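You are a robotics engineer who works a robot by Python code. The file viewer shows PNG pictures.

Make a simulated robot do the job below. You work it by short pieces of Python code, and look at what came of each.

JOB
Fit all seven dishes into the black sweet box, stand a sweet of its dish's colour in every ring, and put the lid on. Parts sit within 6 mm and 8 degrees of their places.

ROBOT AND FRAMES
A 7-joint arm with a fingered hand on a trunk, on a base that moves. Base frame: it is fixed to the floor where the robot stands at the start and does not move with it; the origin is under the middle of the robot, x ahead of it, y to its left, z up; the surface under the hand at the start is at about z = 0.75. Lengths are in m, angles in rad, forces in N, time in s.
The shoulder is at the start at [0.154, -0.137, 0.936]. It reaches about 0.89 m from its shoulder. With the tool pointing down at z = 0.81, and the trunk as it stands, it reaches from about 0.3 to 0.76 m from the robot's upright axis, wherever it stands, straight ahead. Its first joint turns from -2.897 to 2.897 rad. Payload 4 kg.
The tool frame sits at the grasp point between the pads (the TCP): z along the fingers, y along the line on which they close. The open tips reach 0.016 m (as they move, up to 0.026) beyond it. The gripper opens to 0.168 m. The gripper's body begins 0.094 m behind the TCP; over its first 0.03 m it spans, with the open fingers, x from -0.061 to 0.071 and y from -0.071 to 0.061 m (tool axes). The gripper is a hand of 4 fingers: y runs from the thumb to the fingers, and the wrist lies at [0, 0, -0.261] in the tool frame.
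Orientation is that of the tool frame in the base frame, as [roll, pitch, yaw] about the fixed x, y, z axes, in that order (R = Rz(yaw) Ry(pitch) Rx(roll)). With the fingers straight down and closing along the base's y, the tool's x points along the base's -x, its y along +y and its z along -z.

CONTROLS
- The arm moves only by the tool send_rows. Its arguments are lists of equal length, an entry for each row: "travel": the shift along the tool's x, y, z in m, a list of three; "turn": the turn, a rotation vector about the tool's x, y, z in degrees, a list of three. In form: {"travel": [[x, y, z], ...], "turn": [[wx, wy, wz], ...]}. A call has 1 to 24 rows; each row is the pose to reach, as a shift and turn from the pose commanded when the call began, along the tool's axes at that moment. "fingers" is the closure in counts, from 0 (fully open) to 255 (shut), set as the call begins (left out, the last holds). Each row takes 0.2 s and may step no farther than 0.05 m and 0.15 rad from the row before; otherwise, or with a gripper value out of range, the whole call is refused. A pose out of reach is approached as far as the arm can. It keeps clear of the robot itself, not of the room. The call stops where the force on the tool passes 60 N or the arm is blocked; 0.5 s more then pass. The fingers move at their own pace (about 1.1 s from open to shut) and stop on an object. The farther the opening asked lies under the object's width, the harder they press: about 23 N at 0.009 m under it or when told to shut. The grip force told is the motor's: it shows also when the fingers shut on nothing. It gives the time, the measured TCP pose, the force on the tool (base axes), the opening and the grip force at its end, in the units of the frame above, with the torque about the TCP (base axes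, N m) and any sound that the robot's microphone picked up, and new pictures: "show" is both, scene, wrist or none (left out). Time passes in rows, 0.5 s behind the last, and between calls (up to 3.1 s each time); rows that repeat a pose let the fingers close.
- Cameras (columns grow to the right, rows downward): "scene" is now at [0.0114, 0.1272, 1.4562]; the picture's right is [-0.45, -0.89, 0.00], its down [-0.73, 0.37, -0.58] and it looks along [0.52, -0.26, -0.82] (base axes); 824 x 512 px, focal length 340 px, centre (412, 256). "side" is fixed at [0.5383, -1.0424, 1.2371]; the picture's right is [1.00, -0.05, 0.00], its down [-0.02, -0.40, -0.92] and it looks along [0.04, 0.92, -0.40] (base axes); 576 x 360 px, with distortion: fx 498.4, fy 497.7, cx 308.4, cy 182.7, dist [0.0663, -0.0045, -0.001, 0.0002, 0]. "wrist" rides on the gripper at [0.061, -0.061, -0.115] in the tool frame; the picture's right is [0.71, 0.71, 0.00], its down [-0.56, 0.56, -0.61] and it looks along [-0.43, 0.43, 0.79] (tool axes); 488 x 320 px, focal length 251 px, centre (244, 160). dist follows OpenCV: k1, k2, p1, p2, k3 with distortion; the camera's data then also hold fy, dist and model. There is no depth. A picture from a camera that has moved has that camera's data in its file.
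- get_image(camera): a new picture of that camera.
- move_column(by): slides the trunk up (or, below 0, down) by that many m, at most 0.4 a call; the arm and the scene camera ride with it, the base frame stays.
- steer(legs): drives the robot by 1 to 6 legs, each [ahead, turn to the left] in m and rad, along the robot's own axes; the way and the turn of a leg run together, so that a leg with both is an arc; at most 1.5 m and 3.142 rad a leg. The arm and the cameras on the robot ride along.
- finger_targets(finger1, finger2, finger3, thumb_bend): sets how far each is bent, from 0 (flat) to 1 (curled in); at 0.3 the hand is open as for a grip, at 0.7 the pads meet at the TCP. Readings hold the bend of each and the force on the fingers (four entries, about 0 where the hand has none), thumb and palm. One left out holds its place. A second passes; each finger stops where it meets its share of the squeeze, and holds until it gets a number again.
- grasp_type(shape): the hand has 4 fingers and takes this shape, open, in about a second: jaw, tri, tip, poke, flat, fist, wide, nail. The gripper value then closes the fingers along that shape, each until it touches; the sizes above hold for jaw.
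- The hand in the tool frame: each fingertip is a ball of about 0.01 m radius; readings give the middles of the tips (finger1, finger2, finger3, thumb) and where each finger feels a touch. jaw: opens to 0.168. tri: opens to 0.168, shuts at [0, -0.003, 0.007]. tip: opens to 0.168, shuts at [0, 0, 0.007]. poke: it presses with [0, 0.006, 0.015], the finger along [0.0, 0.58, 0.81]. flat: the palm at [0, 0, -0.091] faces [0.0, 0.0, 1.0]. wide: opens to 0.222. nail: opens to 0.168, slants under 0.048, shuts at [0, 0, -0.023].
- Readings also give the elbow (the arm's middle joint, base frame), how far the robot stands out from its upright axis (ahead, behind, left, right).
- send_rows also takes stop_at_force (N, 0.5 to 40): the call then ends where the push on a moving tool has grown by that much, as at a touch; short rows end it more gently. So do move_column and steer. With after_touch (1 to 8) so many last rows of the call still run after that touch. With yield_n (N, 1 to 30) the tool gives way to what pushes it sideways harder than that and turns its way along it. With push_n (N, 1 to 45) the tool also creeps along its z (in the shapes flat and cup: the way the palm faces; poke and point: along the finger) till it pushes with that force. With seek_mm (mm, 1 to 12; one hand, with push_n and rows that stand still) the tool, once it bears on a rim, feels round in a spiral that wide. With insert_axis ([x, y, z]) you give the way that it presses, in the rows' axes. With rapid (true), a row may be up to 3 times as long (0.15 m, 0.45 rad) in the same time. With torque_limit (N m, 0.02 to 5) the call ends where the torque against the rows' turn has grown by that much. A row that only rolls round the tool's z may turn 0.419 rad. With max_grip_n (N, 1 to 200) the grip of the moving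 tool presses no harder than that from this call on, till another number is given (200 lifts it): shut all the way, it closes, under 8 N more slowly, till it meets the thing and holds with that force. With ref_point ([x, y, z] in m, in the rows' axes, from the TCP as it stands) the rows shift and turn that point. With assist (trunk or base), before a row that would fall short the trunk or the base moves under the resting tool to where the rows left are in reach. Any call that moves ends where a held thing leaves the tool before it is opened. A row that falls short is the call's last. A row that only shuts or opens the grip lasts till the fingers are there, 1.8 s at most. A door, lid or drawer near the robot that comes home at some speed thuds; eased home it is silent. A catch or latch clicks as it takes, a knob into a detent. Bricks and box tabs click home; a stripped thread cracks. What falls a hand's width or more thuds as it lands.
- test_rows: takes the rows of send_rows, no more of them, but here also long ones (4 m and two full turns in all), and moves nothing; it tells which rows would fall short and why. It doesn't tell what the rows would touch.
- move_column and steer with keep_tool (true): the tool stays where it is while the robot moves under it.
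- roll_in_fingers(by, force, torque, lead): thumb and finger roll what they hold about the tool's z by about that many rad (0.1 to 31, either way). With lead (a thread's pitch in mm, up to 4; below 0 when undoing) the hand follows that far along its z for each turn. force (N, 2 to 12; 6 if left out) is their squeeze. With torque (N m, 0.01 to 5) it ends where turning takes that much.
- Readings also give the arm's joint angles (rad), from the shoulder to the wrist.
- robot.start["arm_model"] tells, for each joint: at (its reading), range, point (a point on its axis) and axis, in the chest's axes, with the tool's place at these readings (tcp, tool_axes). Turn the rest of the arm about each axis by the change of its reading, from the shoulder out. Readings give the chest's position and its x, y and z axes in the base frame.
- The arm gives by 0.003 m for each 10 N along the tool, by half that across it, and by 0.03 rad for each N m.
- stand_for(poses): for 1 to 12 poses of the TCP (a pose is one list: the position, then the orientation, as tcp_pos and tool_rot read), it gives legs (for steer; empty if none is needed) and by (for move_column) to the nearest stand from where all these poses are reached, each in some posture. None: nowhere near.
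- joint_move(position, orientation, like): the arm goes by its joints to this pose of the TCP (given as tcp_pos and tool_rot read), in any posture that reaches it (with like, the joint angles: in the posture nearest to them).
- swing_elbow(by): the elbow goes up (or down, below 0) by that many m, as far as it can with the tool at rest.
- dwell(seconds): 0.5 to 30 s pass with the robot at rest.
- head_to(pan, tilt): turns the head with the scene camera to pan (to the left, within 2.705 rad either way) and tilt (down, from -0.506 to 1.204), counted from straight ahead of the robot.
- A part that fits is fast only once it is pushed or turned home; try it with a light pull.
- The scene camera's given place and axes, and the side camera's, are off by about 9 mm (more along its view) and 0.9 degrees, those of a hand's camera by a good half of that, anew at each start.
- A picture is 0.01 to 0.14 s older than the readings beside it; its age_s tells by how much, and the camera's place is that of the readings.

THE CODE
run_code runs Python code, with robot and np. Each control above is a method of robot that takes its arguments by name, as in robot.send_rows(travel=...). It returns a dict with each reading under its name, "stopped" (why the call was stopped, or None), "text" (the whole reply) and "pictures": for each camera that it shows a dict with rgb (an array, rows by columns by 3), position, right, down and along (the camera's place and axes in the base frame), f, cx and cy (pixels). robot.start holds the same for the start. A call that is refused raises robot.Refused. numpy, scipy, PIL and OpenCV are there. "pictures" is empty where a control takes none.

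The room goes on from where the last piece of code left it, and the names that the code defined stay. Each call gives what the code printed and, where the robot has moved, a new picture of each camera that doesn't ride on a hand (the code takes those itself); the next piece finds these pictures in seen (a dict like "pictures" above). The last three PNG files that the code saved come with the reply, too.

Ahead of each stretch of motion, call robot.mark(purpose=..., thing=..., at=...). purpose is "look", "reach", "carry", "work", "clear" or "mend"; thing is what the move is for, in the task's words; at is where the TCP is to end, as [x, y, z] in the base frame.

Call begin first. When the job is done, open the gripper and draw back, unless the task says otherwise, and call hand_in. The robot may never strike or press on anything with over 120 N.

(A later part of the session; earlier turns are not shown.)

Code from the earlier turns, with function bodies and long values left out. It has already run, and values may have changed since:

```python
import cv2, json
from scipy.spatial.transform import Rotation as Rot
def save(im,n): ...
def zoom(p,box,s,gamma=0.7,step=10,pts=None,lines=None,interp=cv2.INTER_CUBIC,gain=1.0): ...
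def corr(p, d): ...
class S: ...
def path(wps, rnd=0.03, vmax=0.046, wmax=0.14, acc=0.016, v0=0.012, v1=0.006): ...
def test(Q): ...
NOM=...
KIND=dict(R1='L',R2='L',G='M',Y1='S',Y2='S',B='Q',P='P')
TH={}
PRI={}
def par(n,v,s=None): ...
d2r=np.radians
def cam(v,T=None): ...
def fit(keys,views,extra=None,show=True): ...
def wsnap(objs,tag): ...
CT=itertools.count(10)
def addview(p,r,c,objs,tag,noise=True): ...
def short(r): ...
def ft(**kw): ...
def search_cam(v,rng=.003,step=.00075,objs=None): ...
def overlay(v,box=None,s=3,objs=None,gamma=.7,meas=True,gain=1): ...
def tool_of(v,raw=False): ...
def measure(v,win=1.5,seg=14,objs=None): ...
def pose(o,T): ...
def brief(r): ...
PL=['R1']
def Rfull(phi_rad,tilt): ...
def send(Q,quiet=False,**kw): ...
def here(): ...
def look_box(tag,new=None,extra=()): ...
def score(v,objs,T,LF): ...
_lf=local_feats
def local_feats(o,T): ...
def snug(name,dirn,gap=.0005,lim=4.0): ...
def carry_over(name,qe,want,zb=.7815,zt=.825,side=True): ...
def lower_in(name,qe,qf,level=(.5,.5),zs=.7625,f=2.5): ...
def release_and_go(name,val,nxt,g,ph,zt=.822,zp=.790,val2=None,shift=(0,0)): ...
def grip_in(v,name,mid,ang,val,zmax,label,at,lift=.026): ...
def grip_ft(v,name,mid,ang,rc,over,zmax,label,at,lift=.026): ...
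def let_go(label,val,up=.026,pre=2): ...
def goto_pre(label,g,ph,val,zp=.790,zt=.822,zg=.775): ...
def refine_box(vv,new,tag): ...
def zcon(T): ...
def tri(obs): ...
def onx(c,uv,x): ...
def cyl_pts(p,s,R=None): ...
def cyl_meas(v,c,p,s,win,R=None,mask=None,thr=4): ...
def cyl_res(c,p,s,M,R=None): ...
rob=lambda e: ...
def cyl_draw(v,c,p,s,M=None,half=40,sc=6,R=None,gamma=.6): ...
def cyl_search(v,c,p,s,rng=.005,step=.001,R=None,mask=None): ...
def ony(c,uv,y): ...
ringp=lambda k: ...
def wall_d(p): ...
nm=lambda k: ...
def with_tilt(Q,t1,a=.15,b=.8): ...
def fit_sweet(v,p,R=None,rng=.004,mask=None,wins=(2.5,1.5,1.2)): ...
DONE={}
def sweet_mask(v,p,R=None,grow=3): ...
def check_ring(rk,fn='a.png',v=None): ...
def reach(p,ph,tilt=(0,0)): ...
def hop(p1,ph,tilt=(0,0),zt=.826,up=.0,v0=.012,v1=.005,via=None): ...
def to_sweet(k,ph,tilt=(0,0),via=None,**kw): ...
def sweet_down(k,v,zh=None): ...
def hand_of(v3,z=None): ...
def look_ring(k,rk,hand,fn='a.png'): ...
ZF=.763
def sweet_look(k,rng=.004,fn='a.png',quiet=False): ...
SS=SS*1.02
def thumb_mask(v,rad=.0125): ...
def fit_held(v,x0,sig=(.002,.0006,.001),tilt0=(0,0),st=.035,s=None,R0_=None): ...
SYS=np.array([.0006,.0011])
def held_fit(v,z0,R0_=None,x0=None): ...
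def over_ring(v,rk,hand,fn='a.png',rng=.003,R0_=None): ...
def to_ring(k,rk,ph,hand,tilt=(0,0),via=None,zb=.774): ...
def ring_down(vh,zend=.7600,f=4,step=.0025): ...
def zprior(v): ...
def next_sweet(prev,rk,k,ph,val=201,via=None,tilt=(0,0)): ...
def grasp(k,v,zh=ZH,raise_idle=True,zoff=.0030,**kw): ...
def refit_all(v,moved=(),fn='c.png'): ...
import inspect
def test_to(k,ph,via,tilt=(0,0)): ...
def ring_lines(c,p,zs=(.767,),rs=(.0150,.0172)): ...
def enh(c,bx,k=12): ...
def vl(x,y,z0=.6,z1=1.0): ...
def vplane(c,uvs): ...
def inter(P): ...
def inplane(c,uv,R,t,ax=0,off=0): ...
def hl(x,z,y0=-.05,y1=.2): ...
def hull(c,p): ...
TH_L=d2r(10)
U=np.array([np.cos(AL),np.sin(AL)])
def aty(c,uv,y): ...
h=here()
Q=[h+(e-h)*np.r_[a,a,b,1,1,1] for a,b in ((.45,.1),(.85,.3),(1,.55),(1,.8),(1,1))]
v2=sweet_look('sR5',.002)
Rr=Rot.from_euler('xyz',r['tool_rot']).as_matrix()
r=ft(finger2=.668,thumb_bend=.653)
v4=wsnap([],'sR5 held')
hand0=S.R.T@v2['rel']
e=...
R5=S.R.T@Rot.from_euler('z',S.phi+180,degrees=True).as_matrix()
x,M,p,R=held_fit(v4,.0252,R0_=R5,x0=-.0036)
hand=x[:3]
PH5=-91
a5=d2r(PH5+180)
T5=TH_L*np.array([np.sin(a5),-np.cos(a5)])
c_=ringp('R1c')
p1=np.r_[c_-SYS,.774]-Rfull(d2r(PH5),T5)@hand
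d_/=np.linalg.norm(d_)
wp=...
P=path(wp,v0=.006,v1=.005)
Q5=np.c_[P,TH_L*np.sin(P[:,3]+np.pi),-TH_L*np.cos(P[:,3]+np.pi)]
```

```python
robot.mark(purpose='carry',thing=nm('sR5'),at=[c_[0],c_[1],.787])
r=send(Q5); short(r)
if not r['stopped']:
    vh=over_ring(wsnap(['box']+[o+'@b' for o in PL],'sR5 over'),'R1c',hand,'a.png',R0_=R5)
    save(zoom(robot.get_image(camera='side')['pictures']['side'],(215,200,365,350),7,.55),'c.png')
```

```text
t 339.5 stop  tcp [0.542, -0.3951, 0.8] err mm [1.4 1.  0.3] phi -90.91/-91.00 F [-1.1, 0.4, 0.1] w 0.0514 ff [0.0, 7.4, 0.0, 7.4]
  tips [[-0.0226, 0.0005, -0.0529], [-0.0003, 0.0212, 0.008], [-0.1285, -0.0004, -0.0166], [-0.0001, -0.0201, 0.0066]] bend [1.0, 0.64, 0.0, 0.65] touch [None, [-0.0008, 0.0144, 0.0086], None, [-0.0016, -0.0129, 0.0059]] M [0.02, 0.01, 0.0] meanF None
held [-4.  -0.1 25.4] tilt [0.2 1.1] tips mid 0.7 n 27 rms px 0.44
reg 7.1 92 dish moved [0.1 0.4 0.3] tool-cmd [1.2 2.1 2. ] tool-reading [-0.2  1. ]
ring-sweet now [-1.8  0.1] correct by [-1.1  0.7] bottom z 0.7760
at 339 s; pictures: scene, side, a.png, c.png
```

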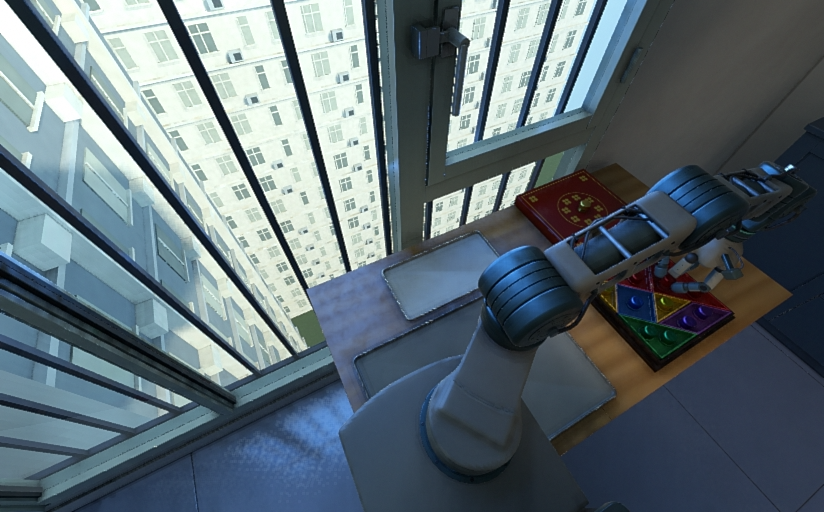

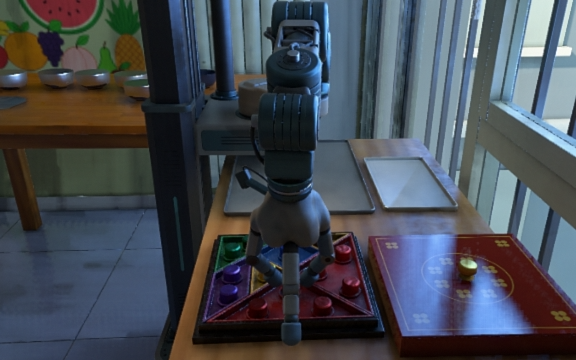

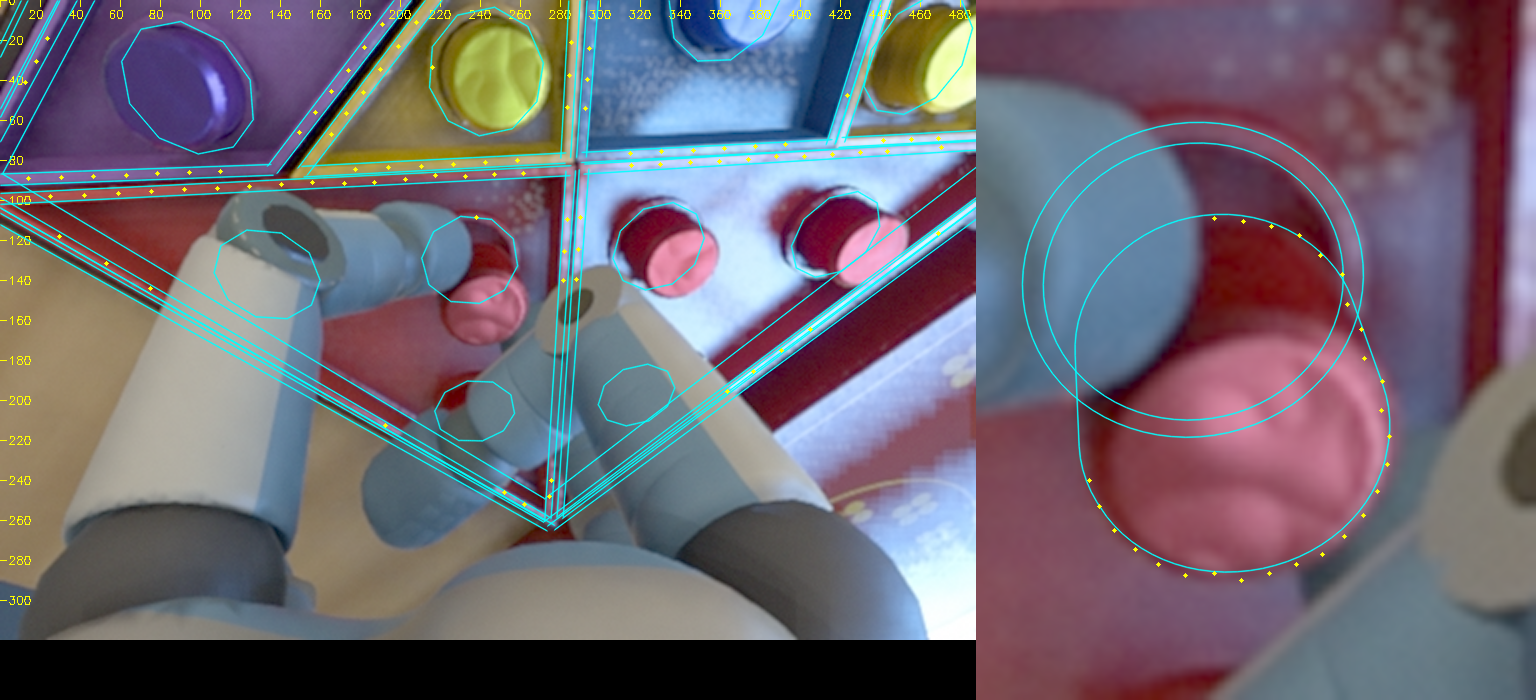

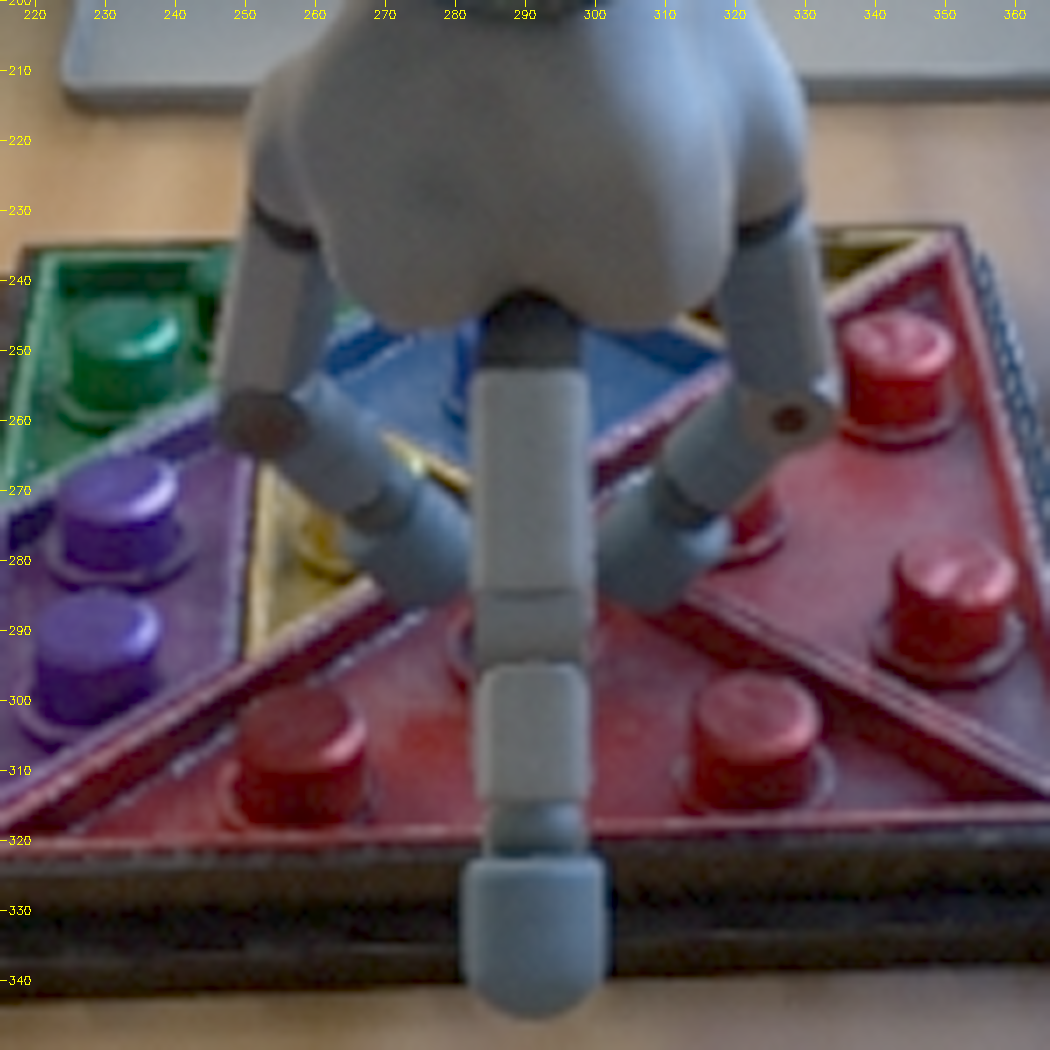

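```python
vh['err']=np.array([-.0015,.0006])
r=ring_down(vh)
save(zoom(robot.get_image(camera='wrist')['pictures']['wrist'],(150,60,350,220),5,.6,0),'a.png')
```

```text
t 341.9 stop stopped in row 7: the force on the tool changed by as much a tcp [0.5401, -0.3961, 0.787] err mm [ 0.7 -0.8 -0.3] phi -90.96/-91.01 F [0.1, 1.6, 1.4] w 0.0514 ff [0.0, 8.3, 0.0, 8.1]
  tips [[-0.0226, 0.0005, -0.0529], [-0.0004, 0.0194, 0.0081], [-0.1285, -0.0004, -0.0166], [-0.0001, -0.0201, 0.0066]] bend [1.0, 0.65, 0.0, 0.65] touch [None, [-0.0016, 0.0137, 0.0077], None, [-0.0008, -0.0121, 0.0055]] M [0.0, 0.01, 0.01] meanF None
bottom by the reading 0.7626
at 342 s; pictures: scene, side, a.png
```

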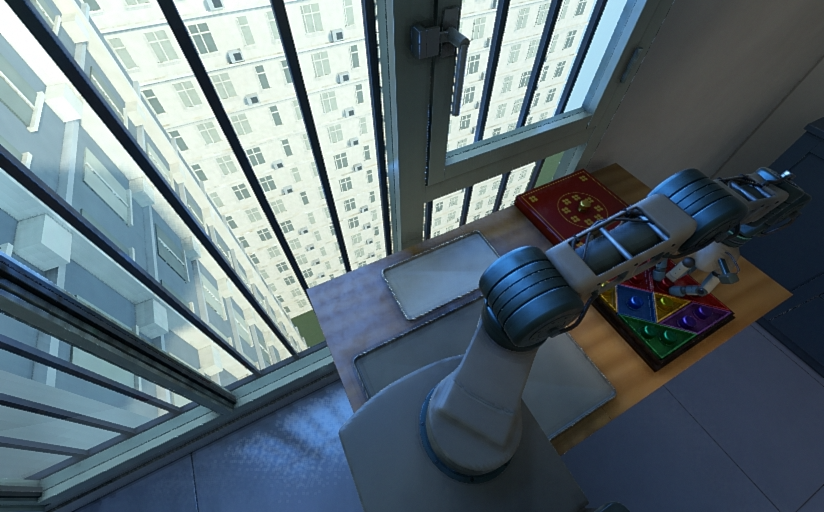

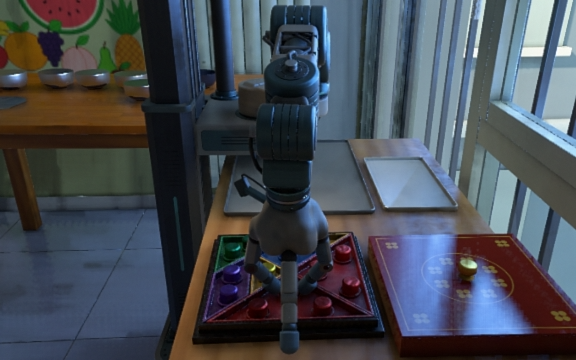

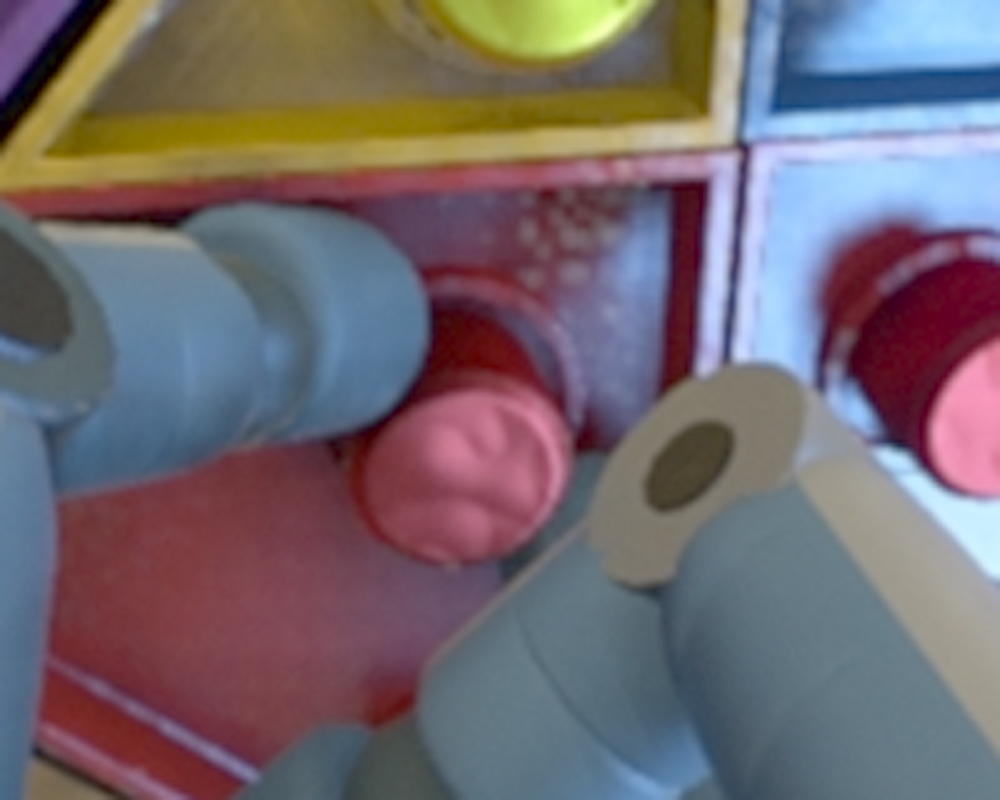

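```python
robot.mark(purpose='clear',thing=nm('sR5'),at=[S.p[0],S.p[1],.835])
r=ft(finger2=.61,thumb_bend=.61)
if max(r['finger forces'])<1:
    h=here(); e=h.copy(); e[2]=.835; e[4:6]=0
    Q=[h+(e-h)*np.r_[1,1,a,1,b,b] for a,b in ((.1,0),(.35,.1),(.65,.4),(.9,.8),(1,1))]
    r=send(Q); short(r); DONE['R1c']='sR5'
    vc=check_ring('R1c','b.png')
sd=corr(robot.get_image(camera='side')['pictures']['side'],TH['c_side'])
save(zoom(sd,(445,240,495,295),16,.7,5),'a.png'); save(zoom(vc['p'],(0,0,488,320),2,.6,0),'c.png')
```

```text
t 343.1 stop  tcp [0.5396, -0.3955, 0.7864] err mm [ 0.2 -0.2 -0.9] phi -90.96/-91.01 F [0.5, -1.3, -0.5] w 0.0563 ff [0.0, 0.0, 0.0, 0.7]
  tips [[-0.0226, 0.0005, -0.0529], [-0.0005, 0.0281, 0.0066], [-0.1285, -0.0004, -0.0166], [0.0002, -0.0277, 0.0079]] bend [1.0, 0.61, 0.0, 0.63] touch [None, None, None, [0.0067, -0.0345, 0.013]] M [0.05, -0.04, -0.01] meanF [0.12, 0.06, 0.44]
t 344.5 stop  tcp [0.5391, -0.3953, 0.8337] err mm [-0.3  0.  -1.3] phi -91.13/-91.01 F [-0.4, -0.2, 0.0] w 0.0549 ff [0.0, 0.0, 0.0, 0.1]
  tips [[-0.0226, 0.0005, -0.0529], [-0.0005, 0.0281, 0.0066], [-0.1285, -0.0004, -0.0166], [0.0005, -0.0278, 0.0064]] bend [1.0, 0.61, 0.0, 0.61] touch None M [0.03, 0.02, 0.02] meanF None
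R1c sweet - ring mm [-0.8 -0.1] n 17 rms 0.97 dish moved [-1.1  0.9  0.2]
at 345 s; pictures: scene, side, b.png, a.png, c.png
```

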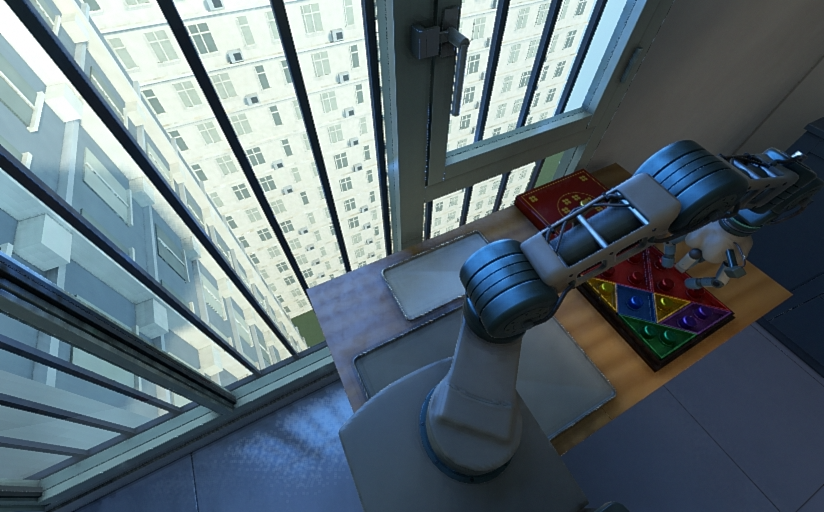

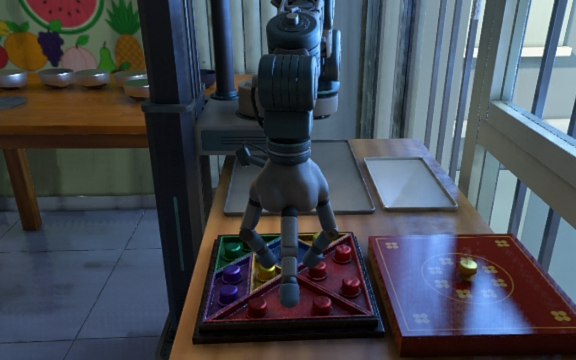

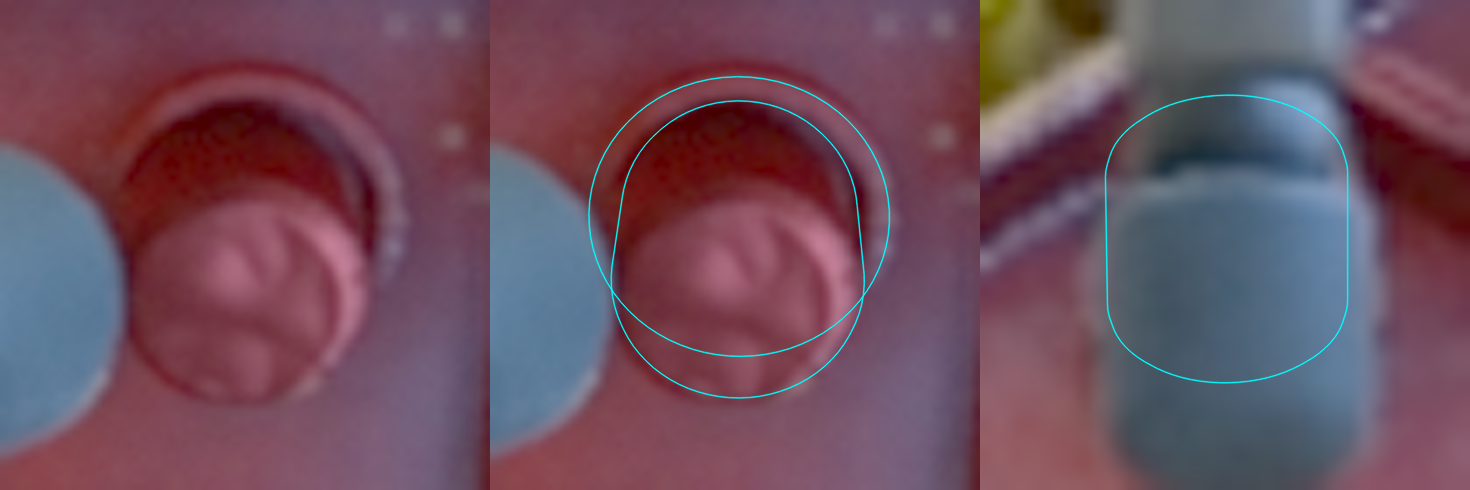

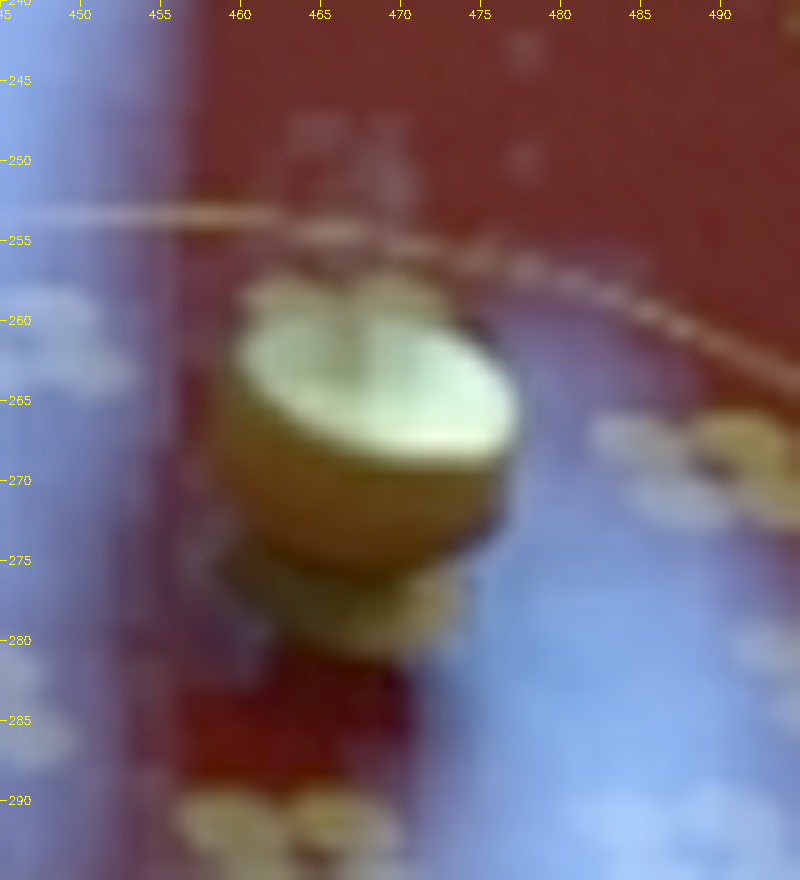

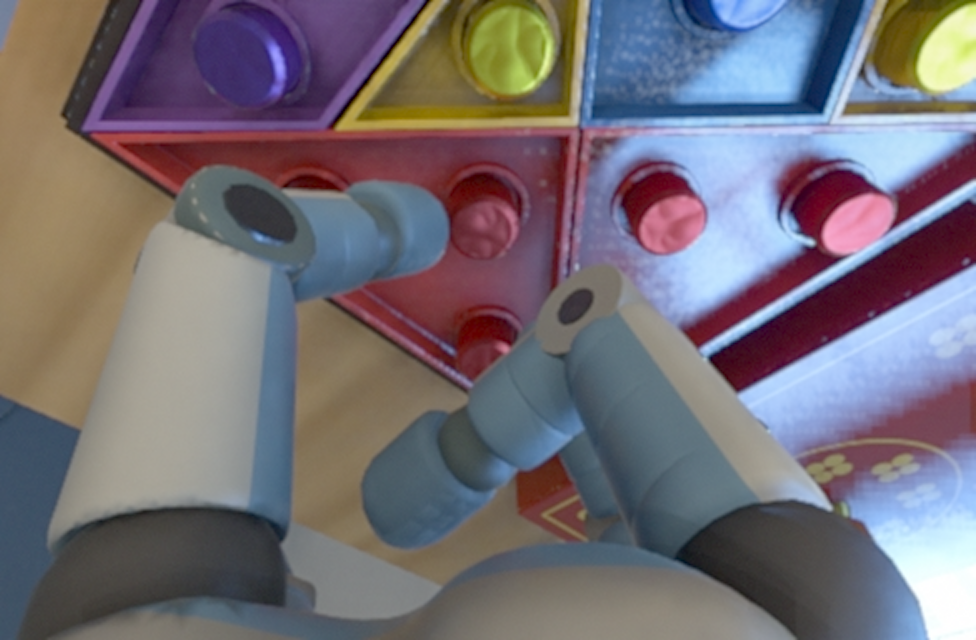

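```python
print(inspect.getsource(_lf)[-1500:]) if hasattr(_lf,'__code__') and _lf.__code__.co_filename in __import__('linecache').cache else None
kn=TH['lid'][:2]
robot.mark(purpose='reach',thing='lid',at=[kn[0],kn[1],.805])
r=robot.grasp_type(shape='jaw'); S.last=r; brief(r); short(r)
Q=with_tilt(path([(np.r_[(S.p[:2]+kn)/2,.846],-90.5,.1),(np.r_[kn,.837],-90)],v0=.012,v1=.006),(0,0))
r=send(Q,fingers=186); short(r)
vk=wsnap(['lid'],'knob')
save(overlay(vk,s=3,meas=False),'a.png')
sd=corr(robot.get_image(camera='side')['pictures']['side'],TH['c_side']); save(zoom(sd,(185,215,395,350),7,.55),'c.png')
```

```text
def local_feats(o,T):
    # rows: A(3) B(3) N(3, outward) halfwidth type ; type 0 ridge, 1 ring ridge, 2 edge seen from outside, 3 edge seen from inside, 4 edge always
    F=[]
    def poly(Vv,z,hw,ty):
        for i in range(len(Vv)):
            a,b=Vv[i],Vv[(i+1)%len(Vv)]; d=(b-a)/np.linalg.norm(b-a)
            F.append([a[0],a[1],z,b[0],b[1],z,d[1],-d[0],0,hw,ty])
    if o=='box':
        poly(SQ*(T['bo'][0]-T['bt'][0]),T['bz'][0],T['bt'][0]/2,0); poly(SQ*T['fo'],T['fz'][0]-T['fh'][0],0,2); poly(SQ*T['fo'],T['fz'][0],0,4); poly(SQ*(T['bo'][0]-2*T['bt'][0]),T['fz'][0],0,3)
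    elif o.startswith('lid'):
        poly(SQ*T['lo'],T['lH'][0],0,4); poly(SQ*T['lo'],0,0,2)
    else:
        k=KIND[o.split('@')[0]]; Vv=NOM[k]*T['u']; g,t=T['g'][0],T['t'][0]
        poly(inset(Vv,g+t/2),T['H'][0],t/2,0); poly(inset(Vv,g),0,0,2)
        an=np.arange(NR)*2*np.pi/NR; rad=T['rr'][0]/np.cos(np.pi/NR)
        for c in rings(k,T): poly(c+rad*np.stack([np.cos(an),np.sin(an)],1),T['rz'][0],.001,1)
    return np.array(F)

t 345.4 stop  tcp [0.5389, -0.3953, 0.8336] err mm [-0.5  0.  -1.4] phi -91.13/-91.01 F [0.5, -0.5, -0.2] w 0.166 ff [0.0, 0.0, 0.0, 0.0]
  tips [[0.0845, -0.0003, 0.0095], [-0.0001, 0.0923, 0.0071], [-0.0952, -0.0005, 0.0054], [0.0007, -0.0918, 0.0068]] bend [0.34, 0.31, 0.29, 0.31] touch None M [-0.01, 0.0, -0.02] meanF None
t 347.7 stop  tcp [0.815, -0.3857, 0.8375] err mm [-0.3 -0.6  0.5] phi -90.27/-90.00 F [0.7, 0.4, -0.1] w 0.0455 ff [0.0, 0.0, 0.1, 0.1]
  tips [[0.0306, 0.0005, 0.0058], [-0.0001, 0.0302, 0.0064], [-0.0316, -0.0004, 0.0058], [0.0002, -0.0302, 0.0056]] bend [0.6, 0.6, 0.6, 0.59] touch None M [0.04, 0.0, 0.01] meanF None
at 348 s; pictures: scene, side, a.png, c.png
```

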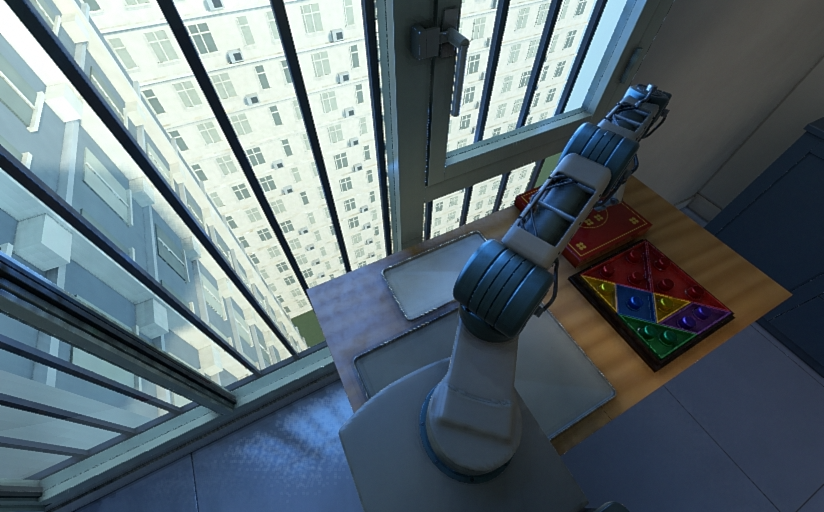

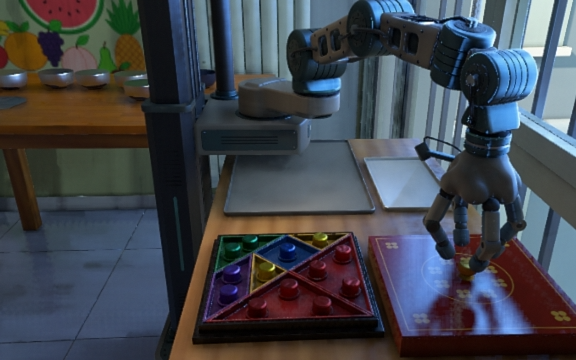

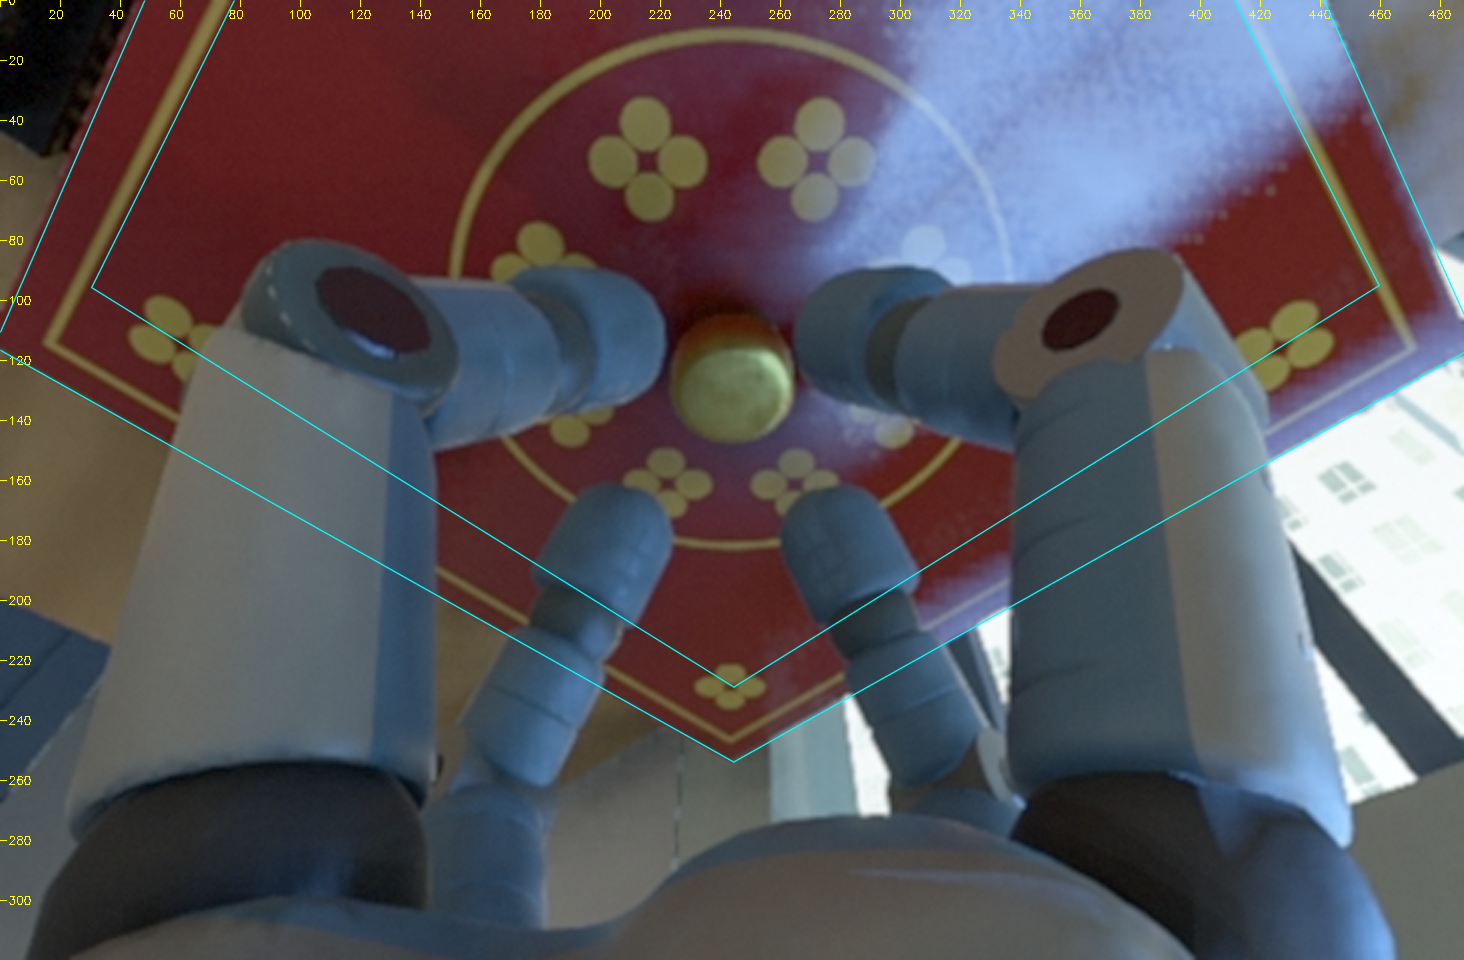

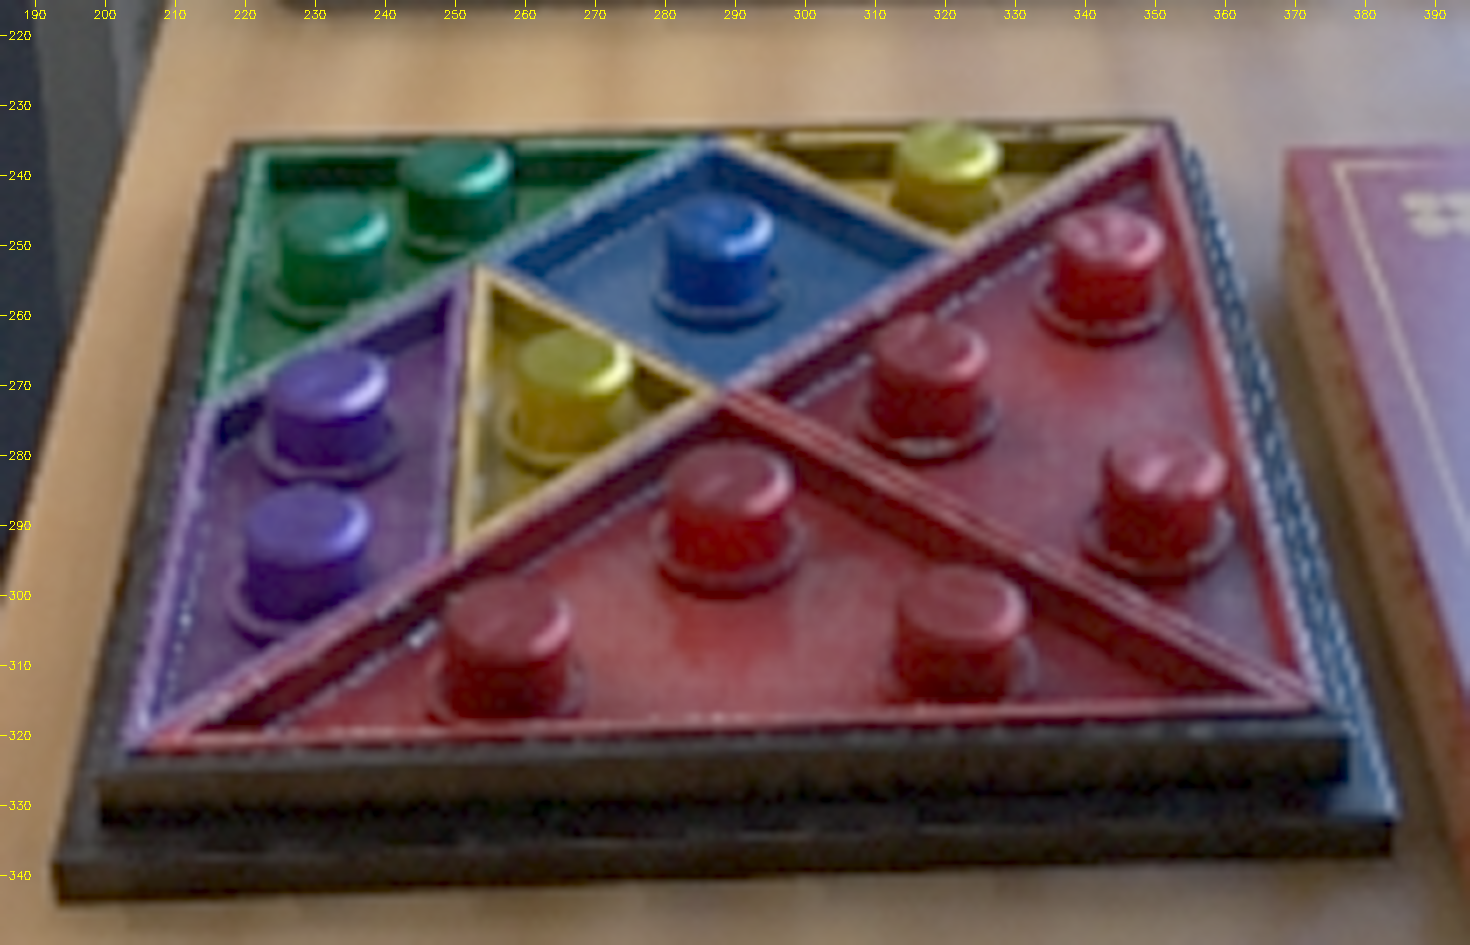

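```python
OB=[o+'@b' for o in PL]
ps=robot.get_image(camera='side')['pictures']['side']; pc=robot.get_image(camera='scene')['pictures']['scene']
vs=addview(ps,S.last,'c_side',['box','lid']+OB,'filled side'); vn=addview(pc,S.last,'c_scene',['box','lid']+OB,'filled scene')
for v_ in (vs,vn):
    v_['n']='n%d'%next(CT); par(v_['n'],np.zeros(6),[.001]*3+[.001]*3 if v_ is vs else [.003]*3+[.003]*3); v_['skip']=(3,)
    m=v_['mask'].copy()
    for k_ in DONE: m|=sweet_mask(v_,np.r_[ringp(k_),ZF],grow=2)
    v_['mask']=m
# the arm hides part of the lid in the head picture
mm=np.zeros(vn['mask'].shape,np.uint8); cv2.fillPoly(mm,[np.array([(450,290),(500,215),(570,125),(640,80),(675,95),(640,190),(625,212),(580,232),(562,300),(520,345)])],1); vn['mask']|=mm>0
vc['mask']=vc['mask']|False
old={k:TH[k].copy() for k in OB+['box','lid']}
for o in OB: PRI[o]=(TH[o].copy(),np.array([.001,.001,.006]))
print(search_cam(vn,.004,.001,objs=OB))
for wn in (1.8,1.2,1.0):
    for v_ in (vs,vn): measure(v_,wn)
    fit([vs['n'],vn['n']]+OB+['box','lid'],[vs,vn],show=False)
for k in old: print(k,TH[k].round(4),'moved',((TH[k]-old[k])*[1000,1000,57.3]).round(1))
print(TH[vs['n']].round(4),TH[vn['n']].round(4))
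print({k:(type(PL[k]),PL[k]) for k in PL})
save(overlay(vs,(185,215,576,360),4,gamma=.55),'a.png'); save(overlay(vn,(500,160,750,380),5,gamma=.5),'b.png')
```

```text
(np.float64(4.85), array([0.   , 0.003]))
R1@b [ 0.5377 -0.4651  0.012 ] moved [-0.8  0.1  0.2]
R2@b [ 0.658  -0.3436  1.5841] moved [-0.8  0.6 -0.1]
Y2@b [ 0.5961 -0.2286 -3.131 ] moved [ 0. -1. -0.]
Y1@b [ 0.4779 -0.3482 -1.562 ] moved [-0.4 -0.  -0. ]
P@b [ 0.4474 -0.3785  1.5673] moved [ 0.2 -0.   0.2]
B@b [ 0.5387 -0.2873  0.7943] moved [ 0.7  0.1 -0. ]
G@b [ 0.4777 -0.2894  0.7919] moved [ 0.4 -0.6 -0.1]
box [ 0.5376 -0.3453  0.0091] moved [-0.3  0.1  0.1]
lid [ 0.8152 -0.3851  0.0057] moved [-0.1 -0.   0.1]
[-0.0003  0.0001  0.0001  0.0001 -0.     -0.0007] [ 0.0013  0.0012  0.0033 -0.0009 -0.001   0.0013]
Traceback (most recent call last):
  File "code164", line 20, in <module>
    print({k:(type(PL[k]),PL[k]) for k in PL})
                   ~~^^^
TypeError: list indices must be integers or slices, not str
at 348 s; pictures: none, as the robot has not moved
```

```python
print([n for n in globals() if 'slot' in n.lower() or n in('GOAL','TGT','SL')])
u=TH['u'][0]; Rb,tb=pose('box',TH)
for o in PL:
    Vv=NOM[KIND[o]]*u; R_,t_=pose(o+'@b',TH); Wv=((np.c_[Vv,np.zeros(len(Vv))]@R_.T+t_-tb)@Rb)[:,:2]
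    nom=np.round(Wv/u)*u; d=(Wv-nom).mean(0); yaw=(np.degrees(TH[o+'@b'][2]-TH['box'][2])+22.5)%45-22.5
    print(o,'off its slot mm',(d*1000).round(1),'|%.1f|'%(np.linalg.norm(d)*1000),'worst corner %.1f'%(np.linalg.norm(Wv-nom,axis=1).max()*1000),'yaw %.1f'%yaw)
c=cam(vs); L=[]
for k_ in DONE:
    L.append(hull(c,np.r_[ringp(k_),ZF]))
save(zoom(c,(195,225,385,330),8,.55,0,lines=L),'c.png')
save(overlay(vs,(185,215,576,360),4,gamma=.55),'a.png'); save(overlay(vn,(500,160,750,380),5,gamma=.5),'b.png')
```

```text
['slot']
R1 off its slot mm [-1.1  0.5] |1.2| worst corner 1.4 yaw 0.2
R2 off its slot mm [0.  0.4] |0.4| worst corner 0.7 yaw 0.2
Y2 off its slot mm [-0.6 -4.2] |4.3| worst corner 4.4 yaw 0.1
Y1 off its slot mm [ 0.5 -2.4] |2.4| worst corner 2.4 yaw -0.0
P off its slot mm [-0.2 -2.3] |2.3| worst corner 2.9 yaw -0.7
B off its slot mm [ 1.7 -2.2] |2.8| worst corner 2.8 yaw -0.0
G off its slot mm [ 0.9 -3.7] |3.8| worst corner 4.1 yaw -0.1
at 348 s; pictures: c.png, a.png, b.png
```

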